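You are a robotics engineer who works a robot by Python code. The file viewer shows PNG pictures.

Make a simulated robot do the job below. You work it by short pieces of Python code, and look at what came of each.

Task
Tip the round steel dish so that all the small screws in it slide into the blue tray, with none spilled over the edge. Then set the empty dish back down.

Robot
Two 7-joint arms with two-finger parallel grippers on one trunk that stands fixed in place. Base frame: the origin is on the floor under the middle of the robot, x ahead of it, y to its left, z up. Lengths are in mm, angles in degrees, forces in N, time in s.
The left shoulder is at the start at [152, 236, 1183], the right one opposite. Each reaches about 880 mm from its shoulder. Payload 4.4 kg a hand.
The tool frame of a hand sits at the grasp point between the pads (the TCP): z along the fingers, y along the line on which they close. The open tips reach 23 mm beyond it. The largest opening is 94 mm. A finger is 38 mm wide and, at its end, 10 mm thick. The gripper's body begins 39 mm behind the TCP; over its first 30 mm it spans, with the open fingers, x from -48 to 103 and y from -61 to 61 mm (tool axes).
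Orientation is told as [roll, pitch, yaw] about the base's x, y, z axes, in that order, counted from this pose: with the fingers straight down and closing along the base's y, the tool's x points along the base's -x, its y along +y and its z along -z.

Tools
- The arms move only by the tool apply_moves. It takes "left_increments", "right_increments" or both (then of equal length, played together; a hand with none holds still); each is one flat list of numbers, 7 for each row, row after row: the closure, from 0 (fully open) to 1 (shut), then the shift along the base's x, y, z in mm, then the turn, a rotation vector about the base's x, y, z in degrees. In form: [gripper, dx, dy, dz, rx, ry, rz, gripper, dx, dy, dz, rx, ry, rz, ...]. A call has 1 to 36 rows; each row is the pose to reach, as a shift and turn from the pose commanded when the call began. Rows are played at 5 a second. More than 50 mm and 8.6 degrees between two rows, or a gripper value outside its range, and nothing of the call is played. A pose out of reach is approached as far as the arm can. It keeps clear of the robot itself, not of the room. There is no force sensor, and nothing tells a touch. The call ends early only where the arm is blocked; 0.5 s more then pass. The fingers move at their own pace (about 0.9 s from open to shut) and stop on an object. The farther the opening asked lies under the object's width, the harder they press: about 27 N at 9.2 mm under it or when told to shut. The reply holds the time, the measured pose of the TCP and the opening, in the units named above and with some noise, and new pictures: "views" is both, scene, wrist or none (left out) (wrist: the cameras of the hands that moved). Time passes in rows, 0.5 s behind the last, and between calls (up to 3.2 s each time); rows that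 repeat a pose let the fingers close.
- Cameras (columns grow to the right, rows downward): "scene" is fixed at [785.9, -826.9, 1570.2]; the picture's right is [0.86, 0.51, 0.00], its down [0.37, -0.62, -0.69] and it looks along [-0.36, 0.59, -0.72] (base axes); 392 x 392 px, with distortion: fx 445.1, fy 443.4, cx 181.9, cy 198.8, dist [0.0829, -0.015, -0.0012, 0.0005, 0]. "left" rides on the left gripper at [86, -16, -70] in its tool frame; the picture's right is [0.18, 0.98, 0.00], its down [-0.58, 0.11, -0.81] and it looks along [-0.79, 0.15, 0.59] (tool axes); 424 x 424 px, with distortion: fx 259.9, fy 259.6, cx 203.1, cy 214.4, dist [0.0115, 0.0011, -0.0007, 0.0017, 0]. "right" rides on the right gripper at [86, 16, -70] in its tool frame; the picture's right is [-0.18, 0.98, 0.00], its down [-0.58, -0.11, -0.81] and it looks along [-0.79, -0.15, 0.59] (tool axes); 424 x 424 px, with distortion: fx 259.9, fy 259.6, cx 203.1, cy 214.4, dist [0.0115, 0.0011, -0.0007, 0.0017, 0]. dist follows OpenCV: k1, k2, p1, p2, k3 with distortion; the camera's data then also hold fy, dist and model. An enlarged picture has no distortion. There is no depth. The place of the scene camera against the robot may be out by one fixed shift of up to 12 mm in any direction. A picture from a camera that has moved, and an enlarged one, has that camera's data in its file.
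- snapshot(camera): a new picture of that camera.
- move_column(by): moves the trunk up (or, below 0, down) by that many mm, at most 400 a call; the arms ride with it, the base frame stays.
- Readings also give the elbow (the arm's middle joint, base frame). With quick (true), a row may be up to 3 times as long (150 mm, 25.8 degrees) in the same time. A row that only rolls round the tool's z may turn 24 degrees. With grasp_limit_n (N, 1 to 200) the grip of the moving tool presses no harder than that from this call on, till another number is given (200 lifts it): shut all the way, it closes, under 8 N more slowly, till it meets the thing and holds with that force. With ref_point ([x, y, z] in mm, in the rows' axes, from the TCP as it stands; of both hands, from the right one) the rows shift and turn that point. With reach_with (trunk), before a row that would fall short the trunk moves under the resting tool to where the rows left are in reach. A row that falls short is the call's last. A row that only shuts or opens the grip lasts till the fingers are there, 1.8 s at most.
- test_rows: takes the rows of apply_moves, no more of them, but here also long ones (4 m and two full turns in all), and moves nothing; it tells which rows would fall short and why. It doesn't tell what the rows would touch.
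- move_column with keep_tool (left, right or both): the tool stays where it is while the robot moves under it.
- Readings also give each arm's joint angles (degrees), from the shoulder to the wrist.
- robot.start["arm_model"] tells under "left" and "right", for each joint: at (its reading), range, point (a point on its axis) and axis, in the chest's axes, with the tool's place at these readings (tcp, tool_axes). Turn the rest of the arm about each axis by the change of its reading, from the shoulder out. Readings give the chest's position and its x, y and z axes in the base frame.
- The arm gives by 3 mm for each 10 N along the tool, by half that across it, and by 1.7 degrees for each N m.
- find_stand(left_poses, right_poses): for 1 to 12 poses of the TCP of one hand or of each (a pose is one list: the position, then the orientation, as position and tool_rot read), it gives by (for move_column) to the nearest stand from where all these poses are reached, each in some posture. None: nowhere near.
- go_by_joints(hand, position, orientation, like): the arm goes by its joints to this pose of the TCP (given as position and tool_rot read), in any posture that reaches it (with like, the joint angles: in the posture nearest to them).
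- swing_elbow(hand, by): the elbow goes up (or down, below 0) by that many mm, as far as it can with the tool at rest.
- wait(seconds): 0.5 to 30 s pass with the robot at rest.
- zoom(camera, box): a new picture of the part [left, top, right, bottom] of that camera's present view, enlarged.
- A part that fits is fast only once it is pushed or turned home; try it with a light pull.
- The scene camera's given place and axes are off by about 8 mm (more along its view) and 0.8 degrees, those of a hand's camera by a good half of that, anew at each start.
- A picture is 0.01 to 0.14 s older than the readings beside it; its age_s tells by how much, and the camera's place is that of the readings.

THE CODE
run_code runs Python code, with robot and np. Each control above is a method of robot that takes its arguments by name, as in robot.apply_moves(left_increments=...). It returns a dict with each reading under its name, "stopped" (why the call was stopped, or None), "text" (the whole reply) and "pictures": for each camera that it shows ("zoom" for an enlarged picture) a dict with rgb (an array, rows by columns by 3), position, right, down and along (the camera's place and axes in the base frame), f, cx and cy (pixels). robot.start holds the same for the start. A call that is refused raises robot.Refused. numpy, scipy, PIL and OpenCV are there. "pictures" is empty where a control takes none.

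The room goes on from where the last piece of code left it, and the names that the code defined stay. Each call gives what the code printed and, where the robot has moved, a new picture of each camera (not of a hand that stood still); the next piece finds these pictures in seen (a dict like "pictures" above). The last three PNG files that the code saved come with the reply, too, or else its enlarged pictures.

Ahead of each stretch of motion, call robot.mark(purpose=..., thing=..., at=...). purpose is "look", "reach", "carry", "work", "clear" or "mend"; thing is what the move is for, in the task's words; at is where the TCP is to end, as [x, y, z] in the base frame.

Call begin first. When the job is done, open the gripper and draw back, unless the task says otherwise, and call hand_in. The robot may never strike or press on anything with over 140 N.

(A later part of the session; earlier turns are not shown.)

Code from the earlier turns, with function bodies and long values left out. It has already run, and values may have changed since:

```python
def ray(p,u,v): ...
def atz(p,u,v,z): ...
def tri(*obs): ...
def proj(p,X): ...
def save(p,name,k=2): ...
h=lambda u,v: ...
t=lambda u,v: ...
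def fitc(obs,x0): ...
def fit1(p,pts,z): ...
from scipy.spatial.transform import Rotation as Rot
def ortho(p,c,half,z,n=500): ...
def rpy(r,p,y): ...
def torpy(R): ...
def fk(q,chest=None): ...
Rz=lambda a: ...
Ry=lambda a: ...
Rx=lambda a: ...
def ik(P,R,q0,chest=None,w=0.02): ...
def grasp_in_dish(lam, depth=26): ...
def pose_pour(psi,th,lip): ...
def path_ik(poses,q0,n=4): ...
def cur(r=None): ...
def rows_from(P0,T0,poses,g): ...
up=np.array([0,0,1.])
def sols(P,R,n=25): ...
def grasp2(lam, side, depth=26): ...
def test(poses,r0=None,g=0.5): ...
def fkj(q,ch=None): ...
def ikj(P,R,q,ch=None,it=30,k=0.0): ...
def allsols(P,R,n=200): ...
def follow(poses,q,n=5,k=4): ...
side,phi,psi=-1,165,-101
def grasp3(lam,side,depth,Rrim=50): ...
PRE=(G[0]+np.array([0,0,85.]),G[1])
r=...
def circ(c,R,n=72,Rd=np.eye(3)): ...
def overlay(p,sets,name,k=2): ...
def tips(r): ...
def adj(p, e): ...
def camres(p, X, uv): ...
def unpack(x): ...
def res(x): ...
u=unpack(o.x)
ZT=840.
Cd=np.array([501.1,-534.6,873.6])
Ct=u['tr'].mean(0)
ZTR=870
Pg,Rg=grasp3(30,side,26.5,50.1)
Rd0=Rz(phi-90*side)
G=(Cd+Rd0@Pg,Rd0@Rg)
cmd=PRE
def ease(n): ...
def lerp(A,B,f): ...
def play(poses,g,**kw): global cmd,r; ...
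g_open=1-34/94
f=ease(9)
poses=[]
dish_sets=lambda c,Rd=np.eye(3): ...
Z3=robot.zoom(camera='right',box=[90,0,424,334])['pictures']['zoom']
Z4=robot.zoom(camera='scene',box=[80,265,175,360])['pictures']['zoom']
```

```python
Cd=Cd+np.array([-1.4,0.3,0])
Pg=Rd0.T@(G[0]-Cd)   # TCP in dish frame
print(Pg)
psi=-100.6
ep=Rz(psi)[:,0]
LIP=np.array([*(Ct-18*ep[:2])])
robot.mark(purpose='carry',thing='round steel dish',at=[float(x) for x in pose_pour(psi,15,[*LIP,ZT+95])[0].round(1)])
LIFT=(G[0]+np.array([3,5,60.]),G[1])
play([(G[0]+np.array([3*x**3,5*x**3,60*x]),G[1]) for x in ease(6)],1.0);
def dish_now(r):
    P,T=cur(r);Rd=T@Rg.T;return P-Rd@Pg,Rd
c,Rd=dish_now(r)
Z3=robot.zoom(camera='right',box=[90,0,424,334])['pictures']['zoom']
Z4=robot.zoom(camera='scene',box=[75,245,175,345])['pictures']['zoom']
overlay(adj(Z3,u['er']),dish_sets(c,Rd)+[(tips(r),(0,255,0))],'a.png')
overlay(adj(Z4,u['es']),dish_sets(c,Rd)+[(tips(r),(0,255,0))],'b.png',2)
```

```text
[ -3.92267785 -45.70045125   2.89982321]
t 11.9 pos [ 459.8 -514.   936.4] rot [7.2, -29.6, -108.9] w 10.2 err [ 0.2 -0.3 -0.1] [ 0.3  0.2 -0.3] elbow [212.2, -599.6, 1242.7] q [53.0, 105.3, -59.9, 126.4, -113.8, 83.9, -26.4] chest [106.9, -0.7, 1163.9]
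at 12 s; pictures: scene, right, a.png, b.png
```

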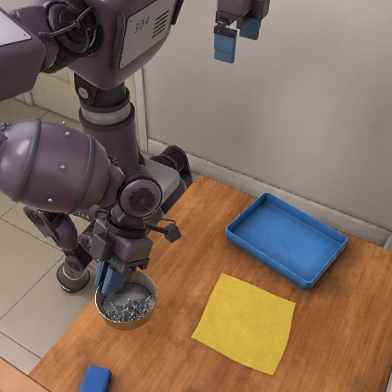

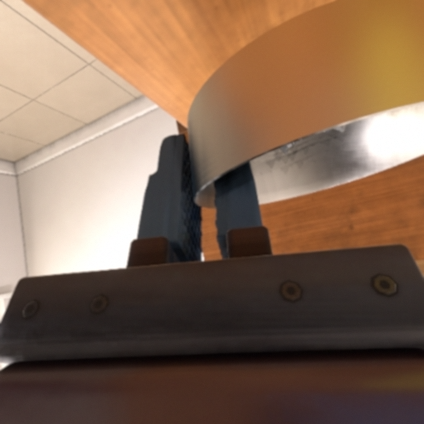

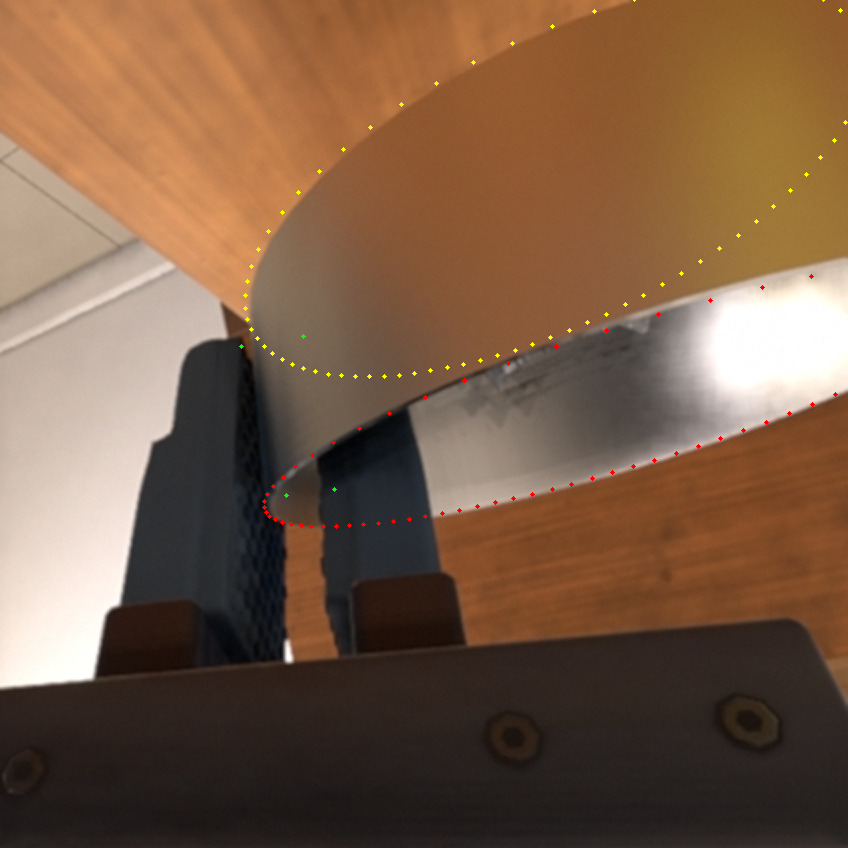

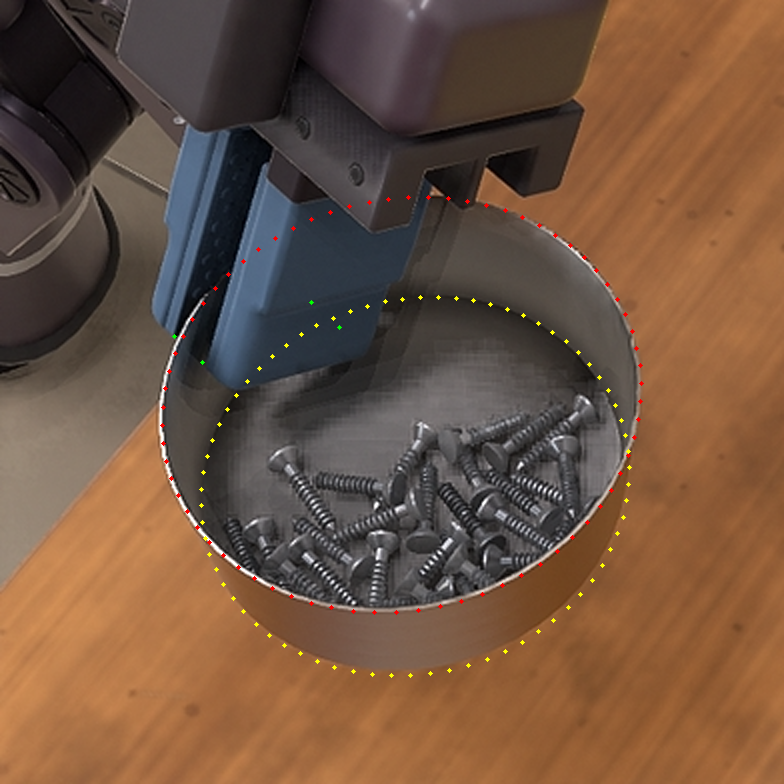

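```python
def pose_pour(psi,th,lip):
    Rd=Rz(psi)@Ry(th)
    c=np.array(lip)-Rd@np.array([50.1,0,0])
    return c+Rd@Pg,Rd@Rg
# clearance check: hand + dish points against tray and table
body=np.array([[x,y,z] for x in(-48,-24,0,25) for y in np.linspace(-61,61,7) for z in np.linspace(-110,-39,8)]+[[x,y,z] for x in(70,105) for y in(0,32) for z in(-85,-55)]+[[50*np.cos(a),50*np.sin(a),z] for a in np.linspace(0,6.28,16) for z in np.linspace(-210,-100,8)])
ex=Rz(-10.6)[:,0][:2];ey=Rz(-10.6)[:,1][:2]
def clear(P,R):
    Rd=R@Rg.T;c=P-Rd@Pg
    D=np.vstack([circ(c-Rd[:,2]*33.6*k,50.1-3.8*k,Rd=Rd) for k in(0,.33,.66,1)]+[circ(c-Rd[:,2]*33.6,rr,Rd=Rd) for rr in(10,20,30,38)])
    out=[]
    for X in (D,P+body@R.T):
        a=np.abs((X[:,:2]-Ct)@ex)-99;b=np.abs((X[:,:2]-Ct)@ey)-74
        dh=np.where((a<0)&(b<0),-np.maximum(a,b),np.hypot(np.maximum(a,0),np.maximum(b,0)))
        d=np.minimum(np.hypot(dh,np.maximum(X[:,2]-ZTR,0)),X[:,2]-ZT-3)
        out.append(round(float(d.min())))
    return out
TH=[20,45,60,75,90,105,112,120,130,140];LZ=[85,62,48,36,30,32,36,43,62,95]
lipz=lambda th:ZT+np.interp(th,TH,LZ)
pp=lambda th:pose_pour(psi,th,[*LIP,lipz(th)])
for th in TH:print(th,pp(th)[0].round(),clear(*pp(th)))
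lip0=Cd+np.array([3,5,60])+Rd0@np.array([50.1,0,0]);lip1=np.array([*LIP,lipz(20)])
psi0=phi+90-360
poses=[]
for x in ease(15):
    w=np.clip((x-.55)/.45,0,1);w=w*w*(3-2*w)
    poses.append(pose_pour(psi0+(psi-psi0)*x,20*w,lip0+(lip1-lip0)*x+up*12*np.sin(np.pi*x)))
print([clear(*p) for p in poses]);print(np.linalg.norm(np.diff([cmd[0]]+[p[0] for p in poses],axis=0),axis=1).round())
tt=robot.test_rows(right_increments=rows_from(*cmd,poses+[pp(t_) for t_ in TH[1:]],1.0))['text'];print(tt)
if tt.startswith('every'):
    robot.mark(purpose='carry',thing='round steel dish',at=[float(x) for x in poses[-1][0].round(1)])
    play(poses,1.0)
```

```text
20 [ 633. -136.  946.] [37, 108]
45 [ 630. -149.  942.] [29, 93]
60 [ 628. -161.  936.] [24, 74]
75 [ 626. -174.  929.] [22, 52]
90 [ 623. -188.  924.] [23, 33]
105 [ 621. -201.  923.] [28, 20]
112 [ 620. -207.  925.] [33, 14]
120 [ 618. -214.  928.] [40, 8]
130 [ 617. -221.  942.] [59, 10]
140 [ 616. -227.  968.] [86, 7]
[[57, 89], [58, 90], [60, 91], [62, 93], [63, 81], [65, 70], [54, 70], [37, 70], [37, 78], [33, 90], [47, 104], [52, 106], [45, 106], [39, 107], [37, 108]]
[ 5. 14. 22. 29. 36. 40. 43. 44. 43. 39. 34. 28. 21. 13.  5.]
every row is in reach
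t 15.2 pos [ 633.5 -134.4  946.8] rot [6.2, -9.8, -104.0] w 10.3 err [0.5 1.4 0.6] [ 0.  -0.  -0.1] elbow [483.1, -418.7, 1139.9] q [90.3, 52.7, -73.1, 104.3, -102.9, 93.9, -5.4] chest [107.0, -0.6, 1163.8]
at 15 s; pictures: scene, right
```

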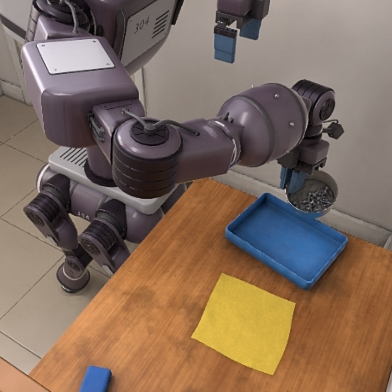

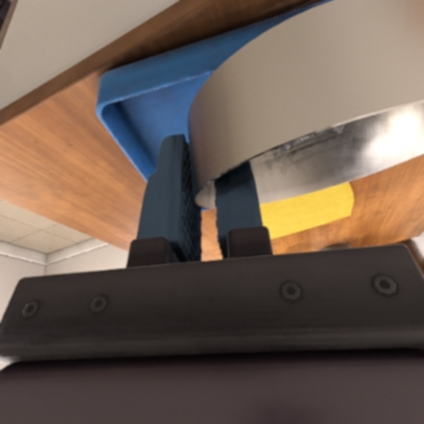

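```python
def rect(z):
    c4=u['tr'];return np.array([[*(c4[i]+(c4[(i+1)%4]-c4[i])*f),z] for i in range(4) for f in np.linspace(0,1,20,endpoint=False)])
def look3(boxl=[10,20,190,200],boxs=[210,150,360,300]):
    c,Rd=dish_now(r)
    sets=dish_sets(c,Rd)+[(rect(ZTR),(0,255,0)),(np.array([*(c+Rd[:,0]*50)[:2],ZT+3]),(255,0,255))]
    A=robot.snapshot(camera='right')['pictures']['right'];overlay(adj(A,u['er']),sets,'a.png')
    B=robot.zoom(camera='left',box=boxl)['pictures']['zoom'];overlay(adj(B,u['el']),sets,'b.png')
    C=robot.zoom(camera='scene',box=boxs)['pictures']['zoom'];overlay(adj(C,u['es']),sets,'c.png')
look3()
```

```text
at 16 s; pictures: a.png, b.png, c.png
```

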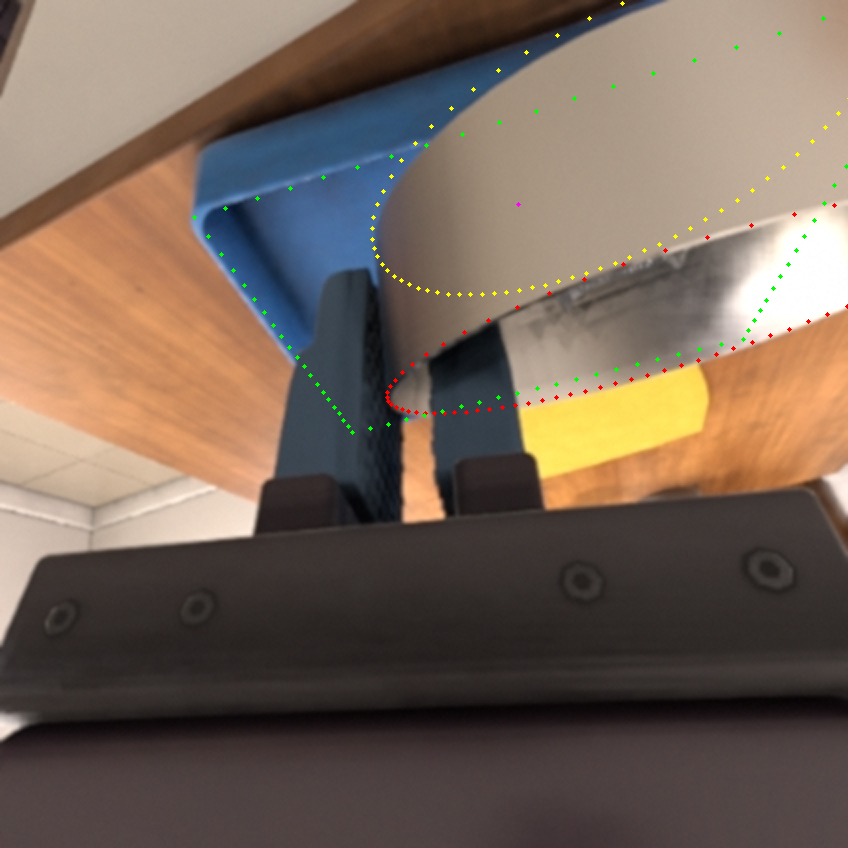

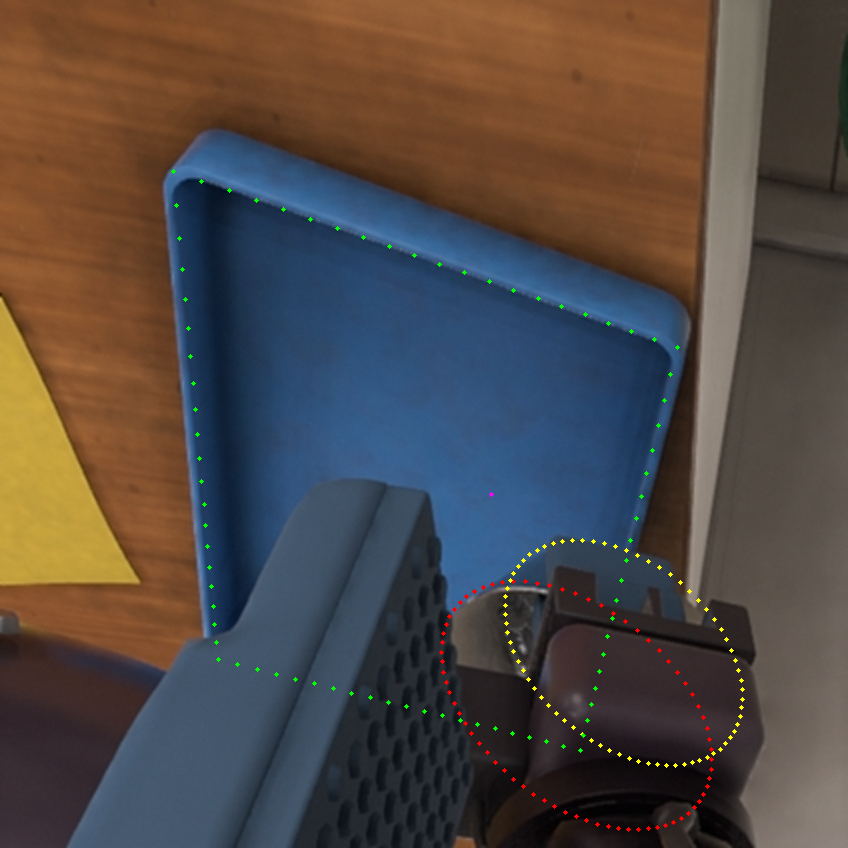

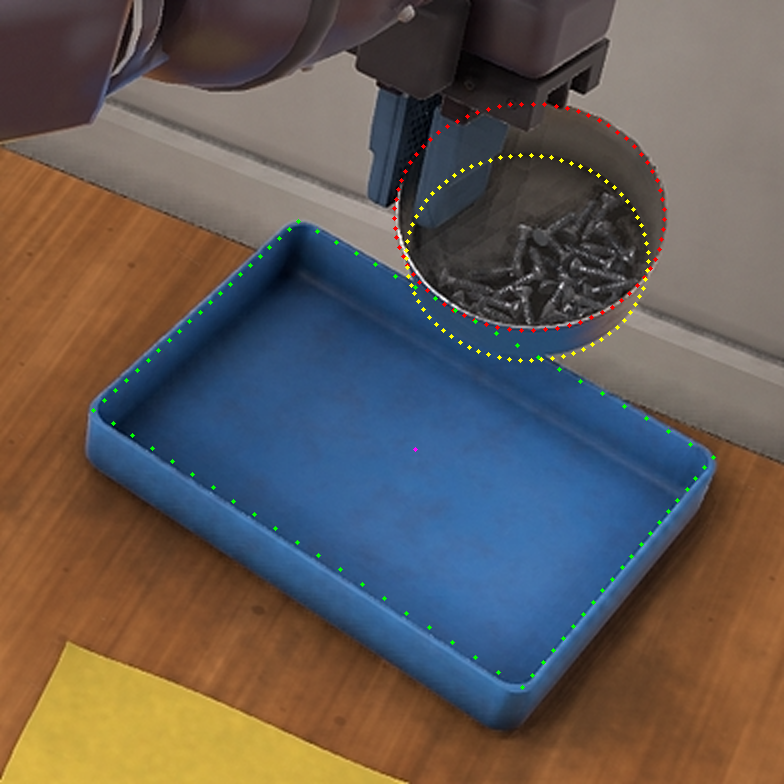

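```python
from scipy.interpolate import PchipInterpolator
TH=[20,45,60,75,90,105,112,120,130,140];LZ=[85,58,44,34,30,33,39,48,68,100]
_lz=PchipInterpolator(TH,LZ);lipz=lambda th:ZT+float(_lz(th))
ths=[21.5,24.5,29,34,39,44,49,53.5,57.5,61.5,65,68.5,72,75,78,81,84,86.5,88.5,90]
print([clear(*pp(x)) for x in ths])
robot.mark(purpose='work',thing='round steel dish, tipping the screws into the blue tray',at=[float(x) for x in pp(115)[0].round(1)])
play([pp(x) for x in ths],1.0)
look3(boxs=[215,150,365,300])
```

```text
[[36, 108], [35, 108], [33, 107], [30, 102], [28, 97], [26, 91], [24, 84], [23, 78], [22, 73], [22, 68], [21, 63], [21, 58], [21, 53], [22, 50], [22, 46], [22, 43], [22, 39], [22, 36], [23, 34], [23, 33]]
t 20.0 pos [ 622.6 -186.5  923.6] rot [0.1, 59.7, -106.9] w 10.2 err [-0.7  1.1 -0.4] [-0.3  0.   0.1] elbow [324.5, -552.6, 1043.0] q [49.6, 68.4, -42.9, 108.9, -68.9, 35.5, -49.2] chest [107.4, -0.1, 1164.0]
at 20 s; pictures: scene, right, a.png, b.png, c.png
```

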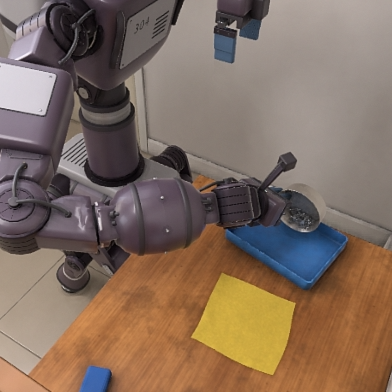

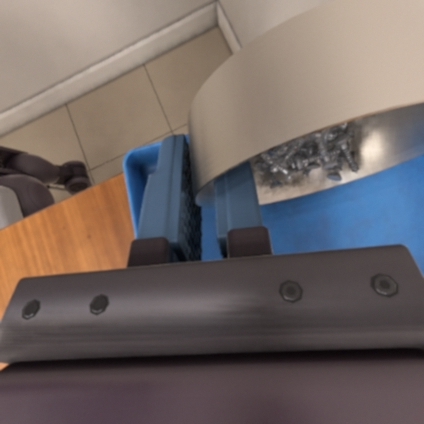

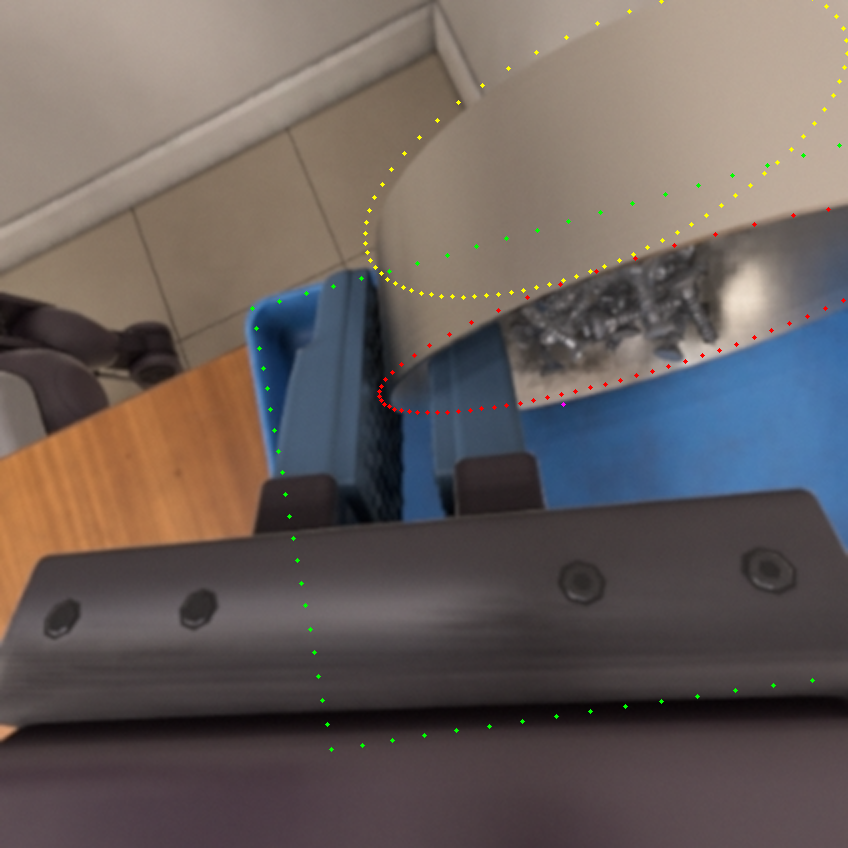

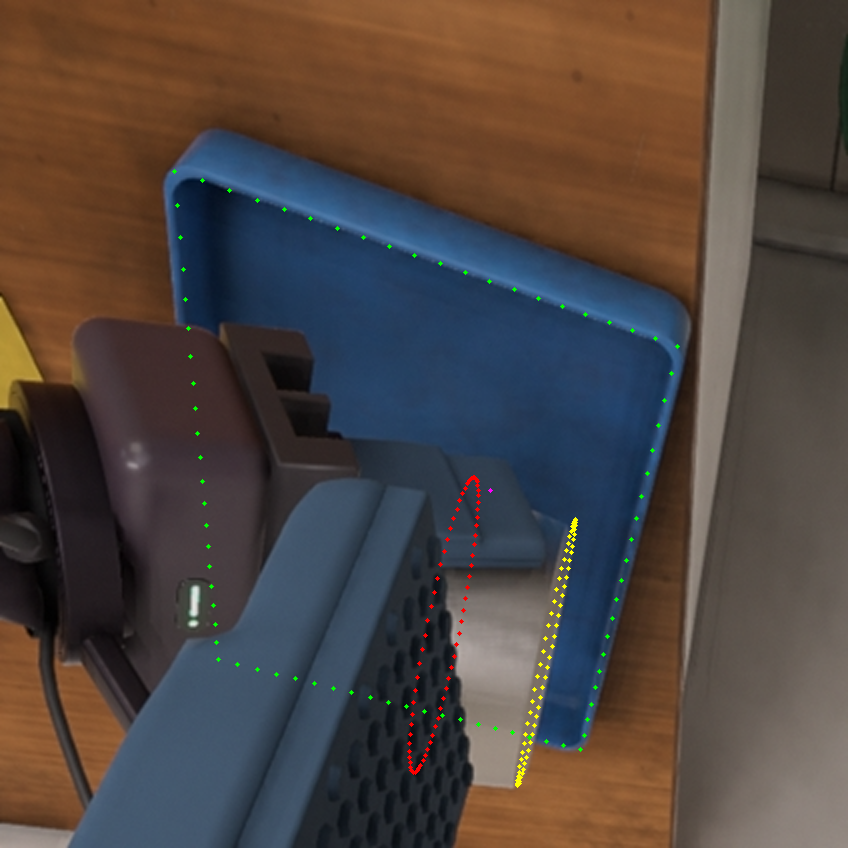

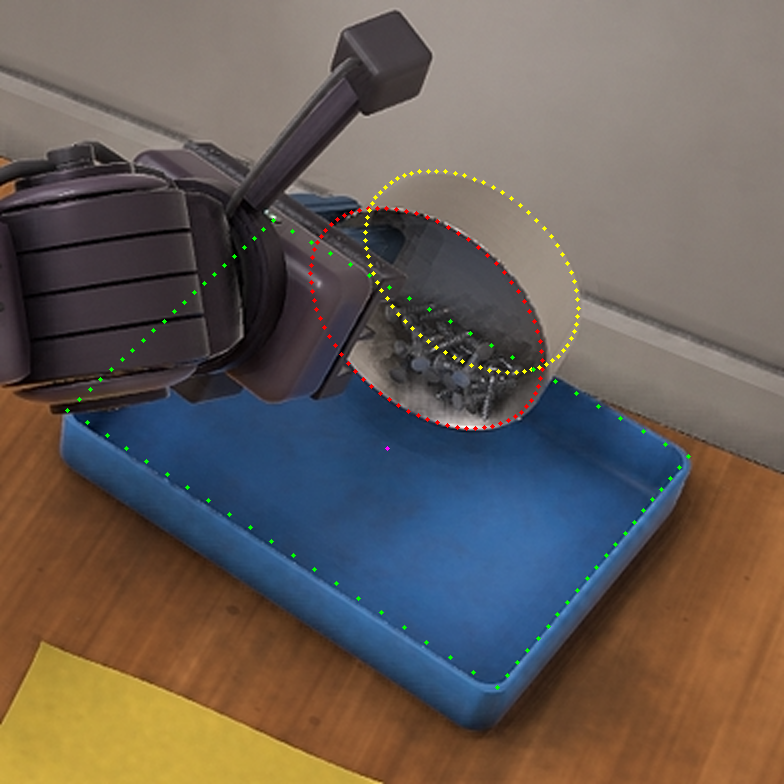

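```python
TH=[20,45,60,75,90,105,112,120,130,140];LZ=[85,58,44,34,30,30,35,45,66,100]
_lz=PchipInterpolator(TH,LZ)
ths=[91,93,95,97,99,101,103,105,107,109,111,113,115,116.8,118]
print([clear(*pp(x)) for x in ths])
play([pp(x) for x in ths],1.0)
def raw3(boxl=[10,20,190,200],boxs=[215,160,365,310],boxr=[170,40,424,294]):
    save(robot.zoom(camera='right',box=boxr)['pictures']['zoom'],'a.png')
    save(robot.zoom(camera='left',box=boxl)['pictures']['zoom'],'b.png')
    save(robot.zoom(camera='scene',box=boxs)['pictures']['zoom'],'c.png')
raw3()
```

```text
[[23, 32], [23, 30], [24, 28], [24, 26], [25, 24], [26, 22], [27, 20], [27, 18], [28, 16], [29, 14], [31, 13], [33, 12], [35, 11], [37, 10], [39, 10]]
t 23.6 pos [ 619.9 -212.6  928.9] rot [-52.8, 86.3, -159.0] w 9.8 err [ 1.2 -0.4  0.5] [-0.1 -0.1  0.1] elbow [259.8, -516.2, 931.3] q [30.8, 52.7, -19.4, 101.4, -43.6, 44.5, -79.7] chest [107.5, -0.1, 1164.0]
at 24 s; pictures: scene, right, a.png, b.png, c.png
```

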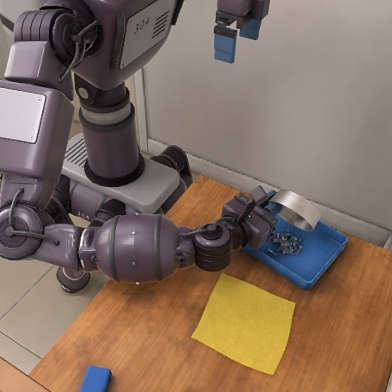

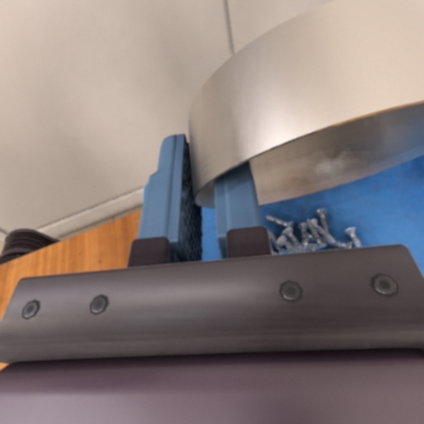

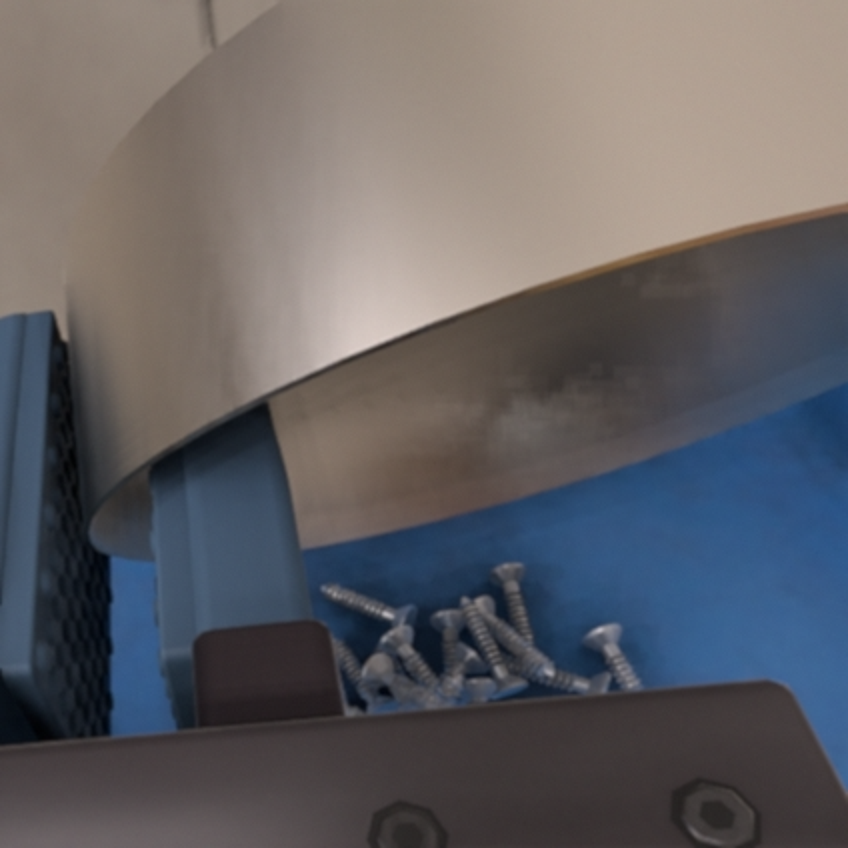

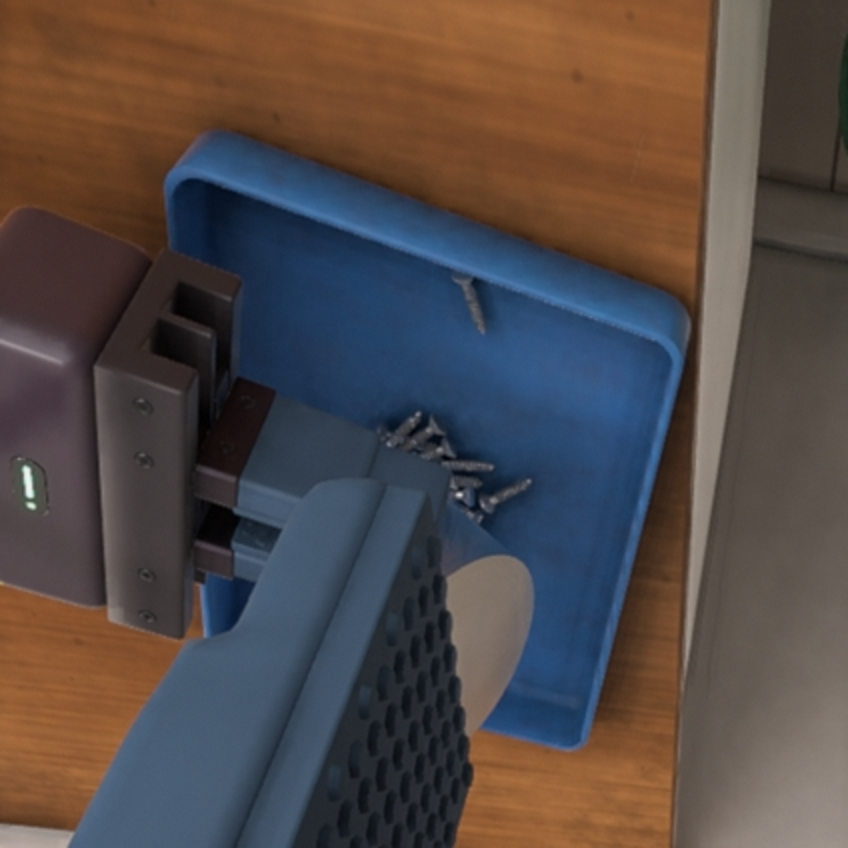

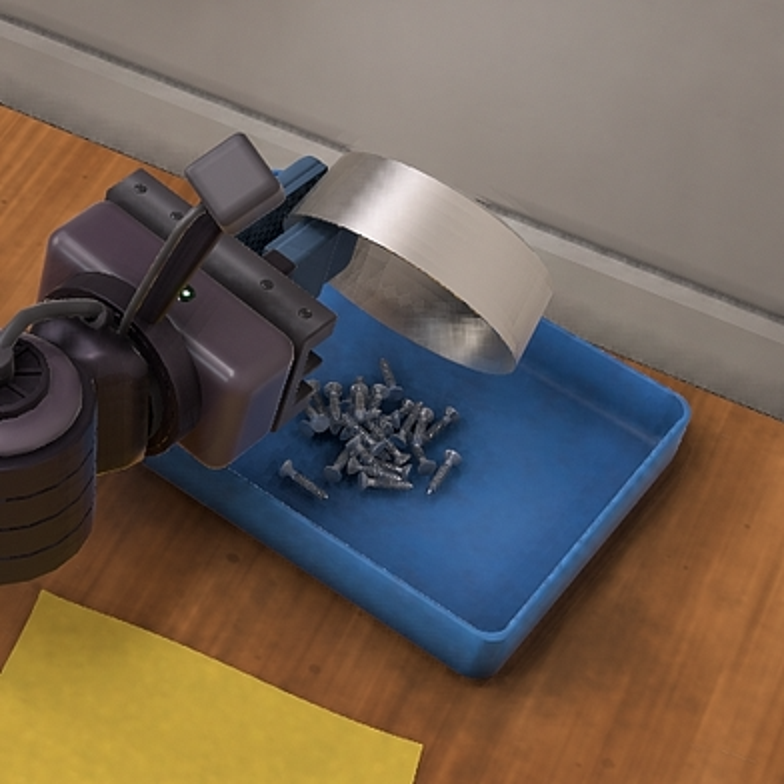

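```python
robot.mark(purpose='carry',thing='empty round steel dish',at=[float(x) for x in G[0].round(1)])
z0=lipz(118)
poses=[pose_pour(psi,118+(62-118)*x,[*LIP,z0+(ZT+72-z0)*x]) for x in ease(11)]
print([clear(*p) for p in poses])
play(poses,1.0)
save(robot.zoom(camera='scene',box=[268,155,344,231])['pictures']['zoom'],'a.png')
save(robot.zoom(camera='left',box=[0,0,220,220])['pictures']['zoom'],'b.png')
save(robot.zoom(camera='scene',box=[215,160,365,310])['pictures']['zoom'],'c.png')
```

```text
[[40, 12], [41, 19], [40, 30], [39, 41], [38, 53], [38, 65], [38, 76], [38, 85], [38, 91], [38, 95], [38, 96]]
t 26.5 pos [ 627.5 -162.3  960.6] rot [3.7, 32.1, -104.4] w 9.8 err [-0.5  0.1 -0.5] [-0.  -0.1 -0. ] elbow [395.1, -523.2, 1123.8] q [73.5, 69.5, -58.8, 113.1, -92.3, 55.0, -17.1] chest [107.3, -0.1, 1164.2]
at 27 s; pictures: scene, right, a.png, b.png, c.png
```

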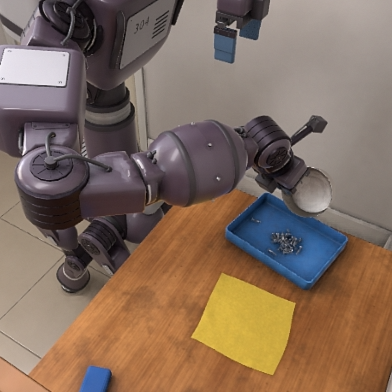

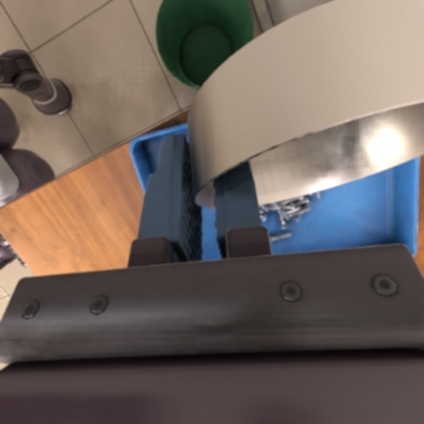

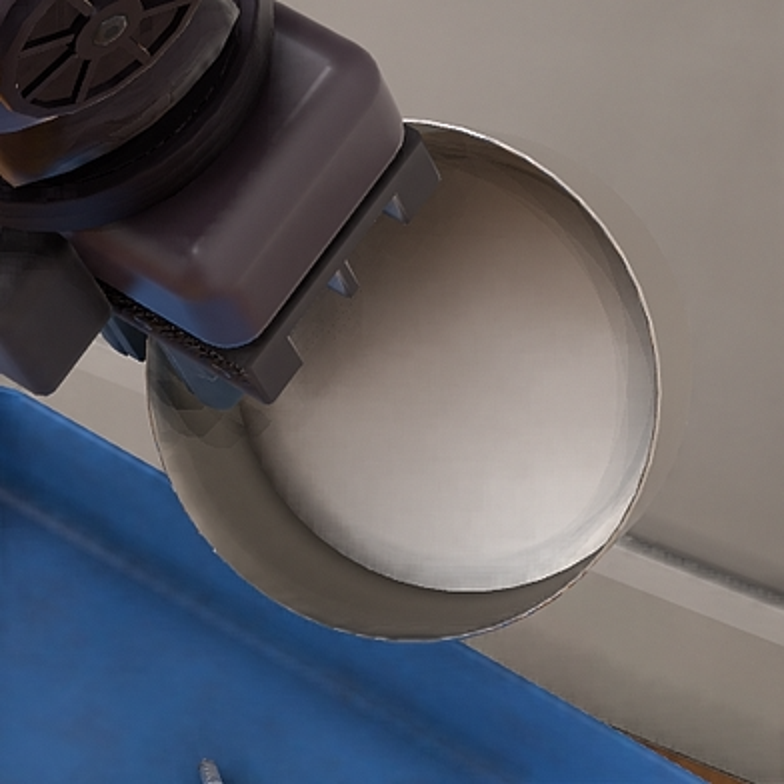

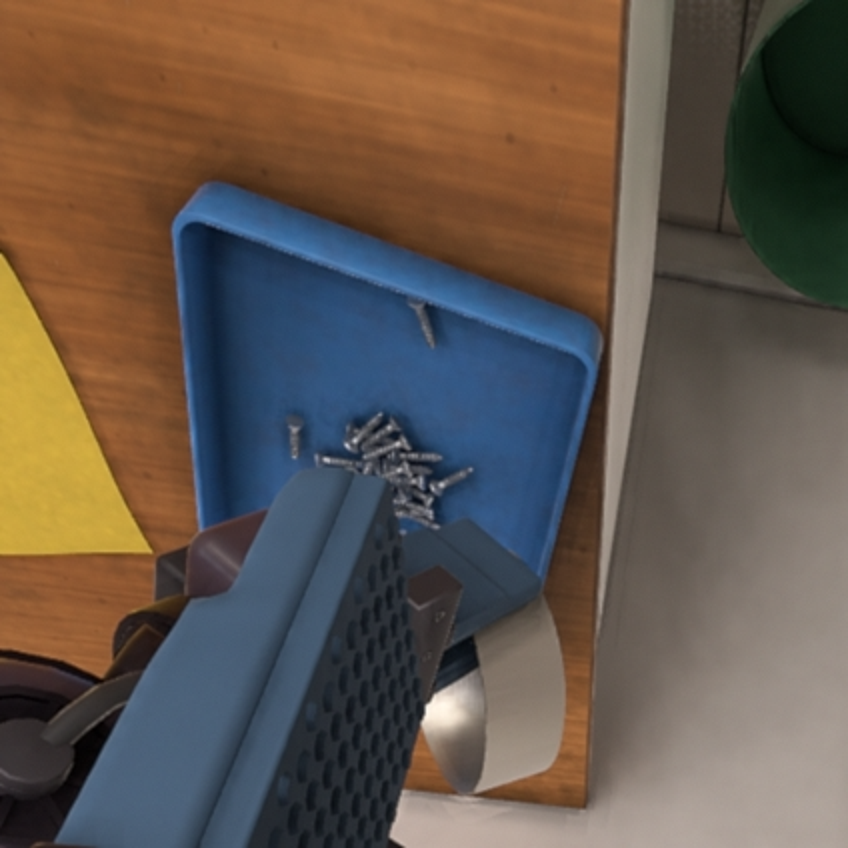

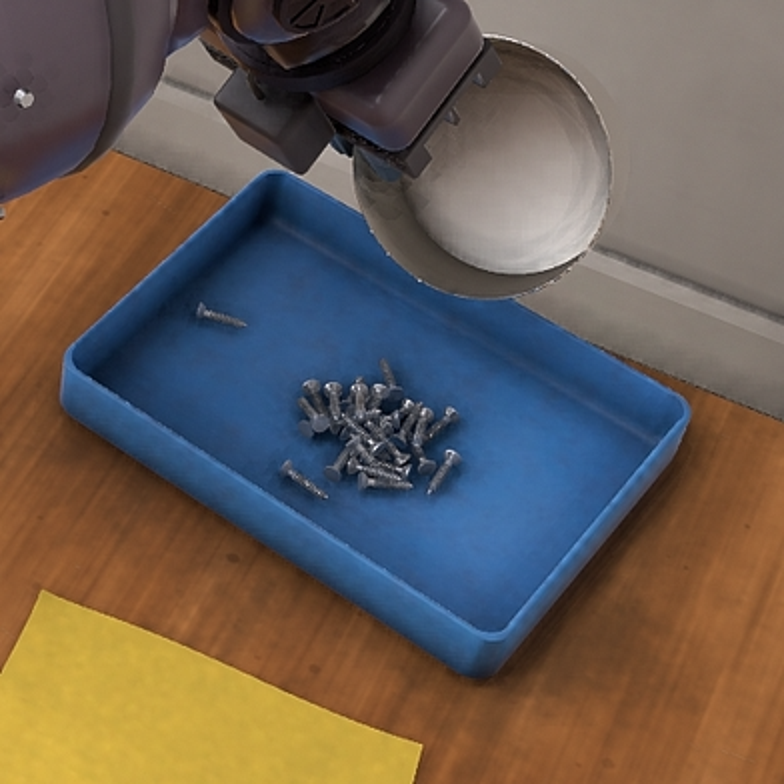

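```python
cA=cmd[0]-(cmd[1]@Rg.T)@Pg
cB=Cd+np.array([0,0,0.])
from scipy.interpolate import BPoly
ctrl=np.array([cA,cA+(cB-cA)*[.35,.35,0]+[0,0,25],[cB[0],cB[1],cB[2]+100],[cB[0],cB[1],cB[2]+70],cB+[0,0,8]])
bz=BPoly(ctrl[:,None,:],[0,1])
tt_=np.linspace(0,1,400);Lc=np.r_[0,np.cumsum(np.linalg.norm(np.diff(bz(tt_),axis=0),axis=1))]
poses=[]
for x in ease(19):
    c=bz(np.interp(x*Lc[-1],Lc,tt_))
    w=np.clip(x/.8,0,1)
    Rd=Rz(psi+(psi0-psi)*w)@Ry(62*(1-w)**1.15)
    poses.append((c+Rd@Pg,Rd@Rg))
poses+=[(G[0]+up*dz,G[1]) for dz in (5,2.2,0,-0.7)]
print([clear(*p) for p in poses]);print(np.linalg.norm(np.diff([cmd[0]]+[p[0] for p in poses],axis=0),axis=1).round())
print([round(np.degrees(Rot.from_matrix(b[1]@a[1].T).magnitude()),1) for a,b in zip([cmd]+poses,poses)])
print(np.array([p[0] for p in poses]).round())
print(robot.test_rows(right_increments=rows_from(*cmd,poses,1.0))['text'])
A=robot.zoom(camera='right',box=[90,0,424,334])['pictures']['zoom']
save(np.hstack([Z3['rgb'],A['rgb'],(Z3['rgb']//2+A['rgb']//2)]),'a.png',1)
```

```text
[[41, 98], [50, 101], [60, 106], [63, 112], [54, 120], [42, 132], [54, 141], [74, 142], [77, 146], [79, 132], [81, 122], [80, 121], [76, 111], [67, 98], [51, 82], [32, 64], [17, 49], [8, 40], [5, 37], [2, 34], [-1, 31], [-3, 29], [-4, 28]]
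[ 3.  9. 15. 20. 25. 29. 32. 34. 36. 36. 36. 35. 32. 29. 25. 20. 15.  9.
  3.  3.  3.  2.  1.]
[np.float64(0.6), np.float64(1.8), np.float64(2.9), np.float64(4.0), np.float64(4.9), np.float64(5.6), np.float64(6.1), np.float64(6.4), np.float64(6.5), np.float64(6.4), np.float64(6.0), np.float64(5.4), np.float64(4.4), np.float64(1.2), np.float64(0.0), np.float64(0.0), np.float64(0.0), np.float64(0.0), np.float64(0.0), np.float64(0.0), np.float64(0.0), np.float64(0.0), np.float64(0.0)]
[[ 627. -165.  962.]
 [ 623. -173.  963.]
 [ 617. -186.  965.]
 [ 608. -204.  968.]
 [ 597. -226.  970.]
 [ 585. -251.  972.]
 [ 571. -280.  973.]
 [ 556. -311.  974.]
 [ 540. -344.  974.]
 [ 525. -376.  972.]
 [ 509. -409.  969.]
 [ 494. -440.  964.]
 [ 481. -468.  957.]
 [ 469. -492.  946.]
 [ 461. -510.  930.]
 [ 457. -517.  912.]
 [ 457. -519.  897.]
 [ 457. -519.  888.]
 [ 457. -519.  884.]
 [ 457. -519.  881.]
 [ 457. -519.  879.]
 [ 457. -519.  876.]
 [ 457. -519.  876.]]
every row is in reach
at 27 s; pictures: scene, a.png
```

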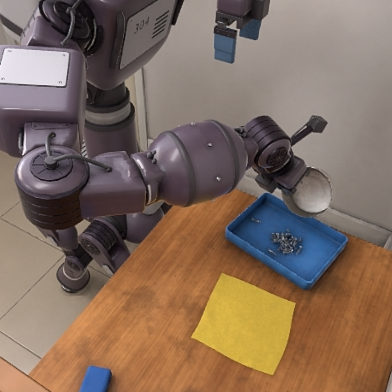

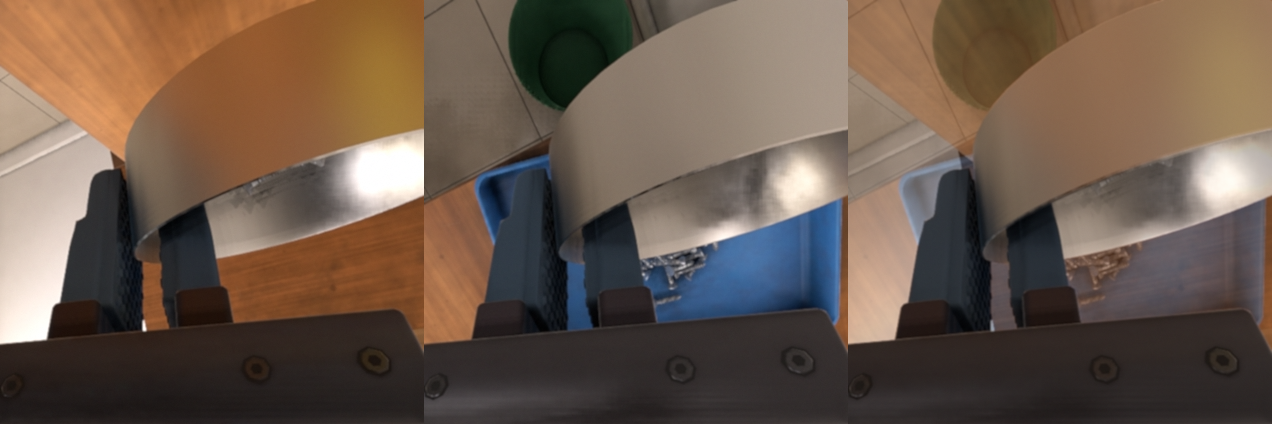

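```python
robot.mark(purpose='carry',thing='empty round steel dish',at=[float(x) for x in poses[-1][0].round(1)])
play(poses,1.0)
A=robot.zoom(camera='right',box=[90,0,424,334])['pictures']['zoom']
B=robot.zoom(camera='scene',box=[80,265,175,360])['pictures']['zoom']
overlay(adj(A,u['er']),dish_sets(Cd),'a.png');overlay(adj(B,u['es']),dish_sets(Cd),'b.png')
```

```text
t 31.2 pos [ 456.5 -518.4  875.9] rot [7.5, -29.5, -109.0] w 9.8 err [-0.1  0.3  0.1] [ 0.3 -0.1 -0.3] elbow [238.3, -603.3, 1221.8] q [63.0, 100.8, -79.0, 123.3, -120.7, 78.3, -21.9] chest [107.3, 0.4, 1164.4]
at 31 s; pictures: scene, right, a.png, b.png
```

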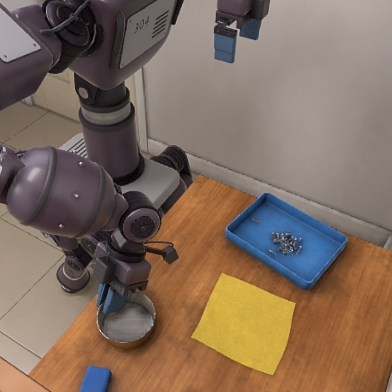

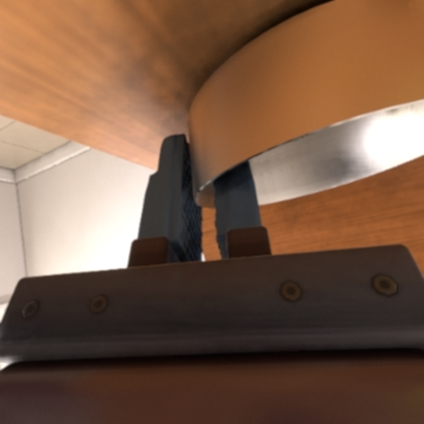

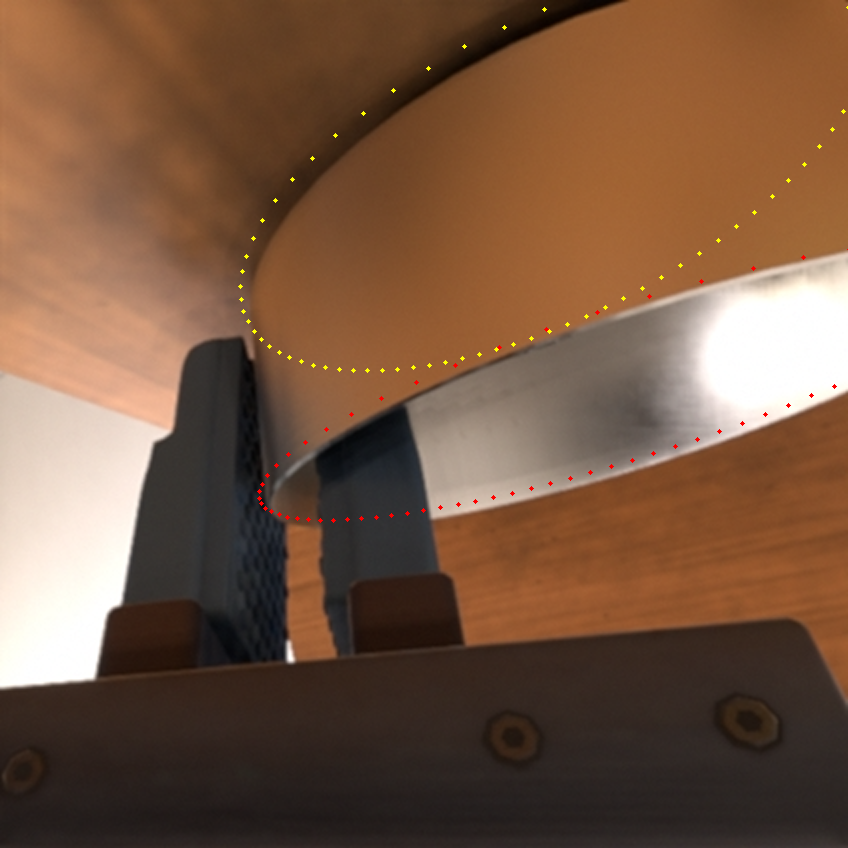

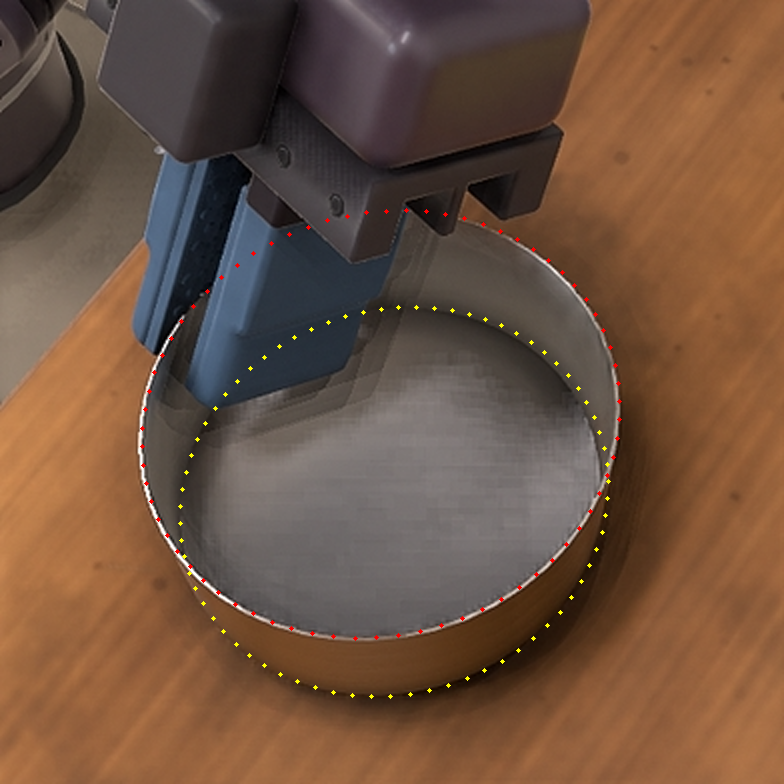

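```python
A0=cmd
END=(A0[0]+np.array([-45,10,140.]),A0[1])
poses=[A0]*3;g=[0.8,0.6,0.6]
for x in ease(9):
    k=np.clip((x-.3)/.7,0,1)**1.5
    poses.append((A0[0]+np.array([-45*k,10*k,140*x]),A0[1]));g.append(0.6 if x<.3 else 0.0)
tt=robot.test_rows(right_increments=rows_from(*cmd,poses,g))['text'];print(tt)
if tt.startswith('every'):
    robot.mark(purpose='clear',thing='empty round steel dish',at=[float(x) for x in END[0].round(1)])
    play(poses,g)
    save(robot.zoom(camera='scene',box=[60,232,220,392])['pictures']['zoom'],'a.png')
    save(robot.zoom(camera='scene',box=[192,160,392,360])['pictures']['zoom'],'b.png',3)
    save(robot.zoom(camera='left',box=[0,0,260,260])['pictures']['zoom'],'c.png')
```

```text
every row is in reach
t 34.8 pos [ 410.8 -509.  1017.4] rot [7.6, -29.6, -109.0] w 93.7 err [-0.8 -0.3  1.6] [ 0.1 -0.1 -0.2] elbow [154.2, -587.1, 1309.5] q [69.3, 119.3, -69.6, 136.8, -106.0, 84.7, -29.6] chest [107.5, 0.4, 1164.3]
at 35 s; pictures: scene, right, a.png, b.png, c.png
```

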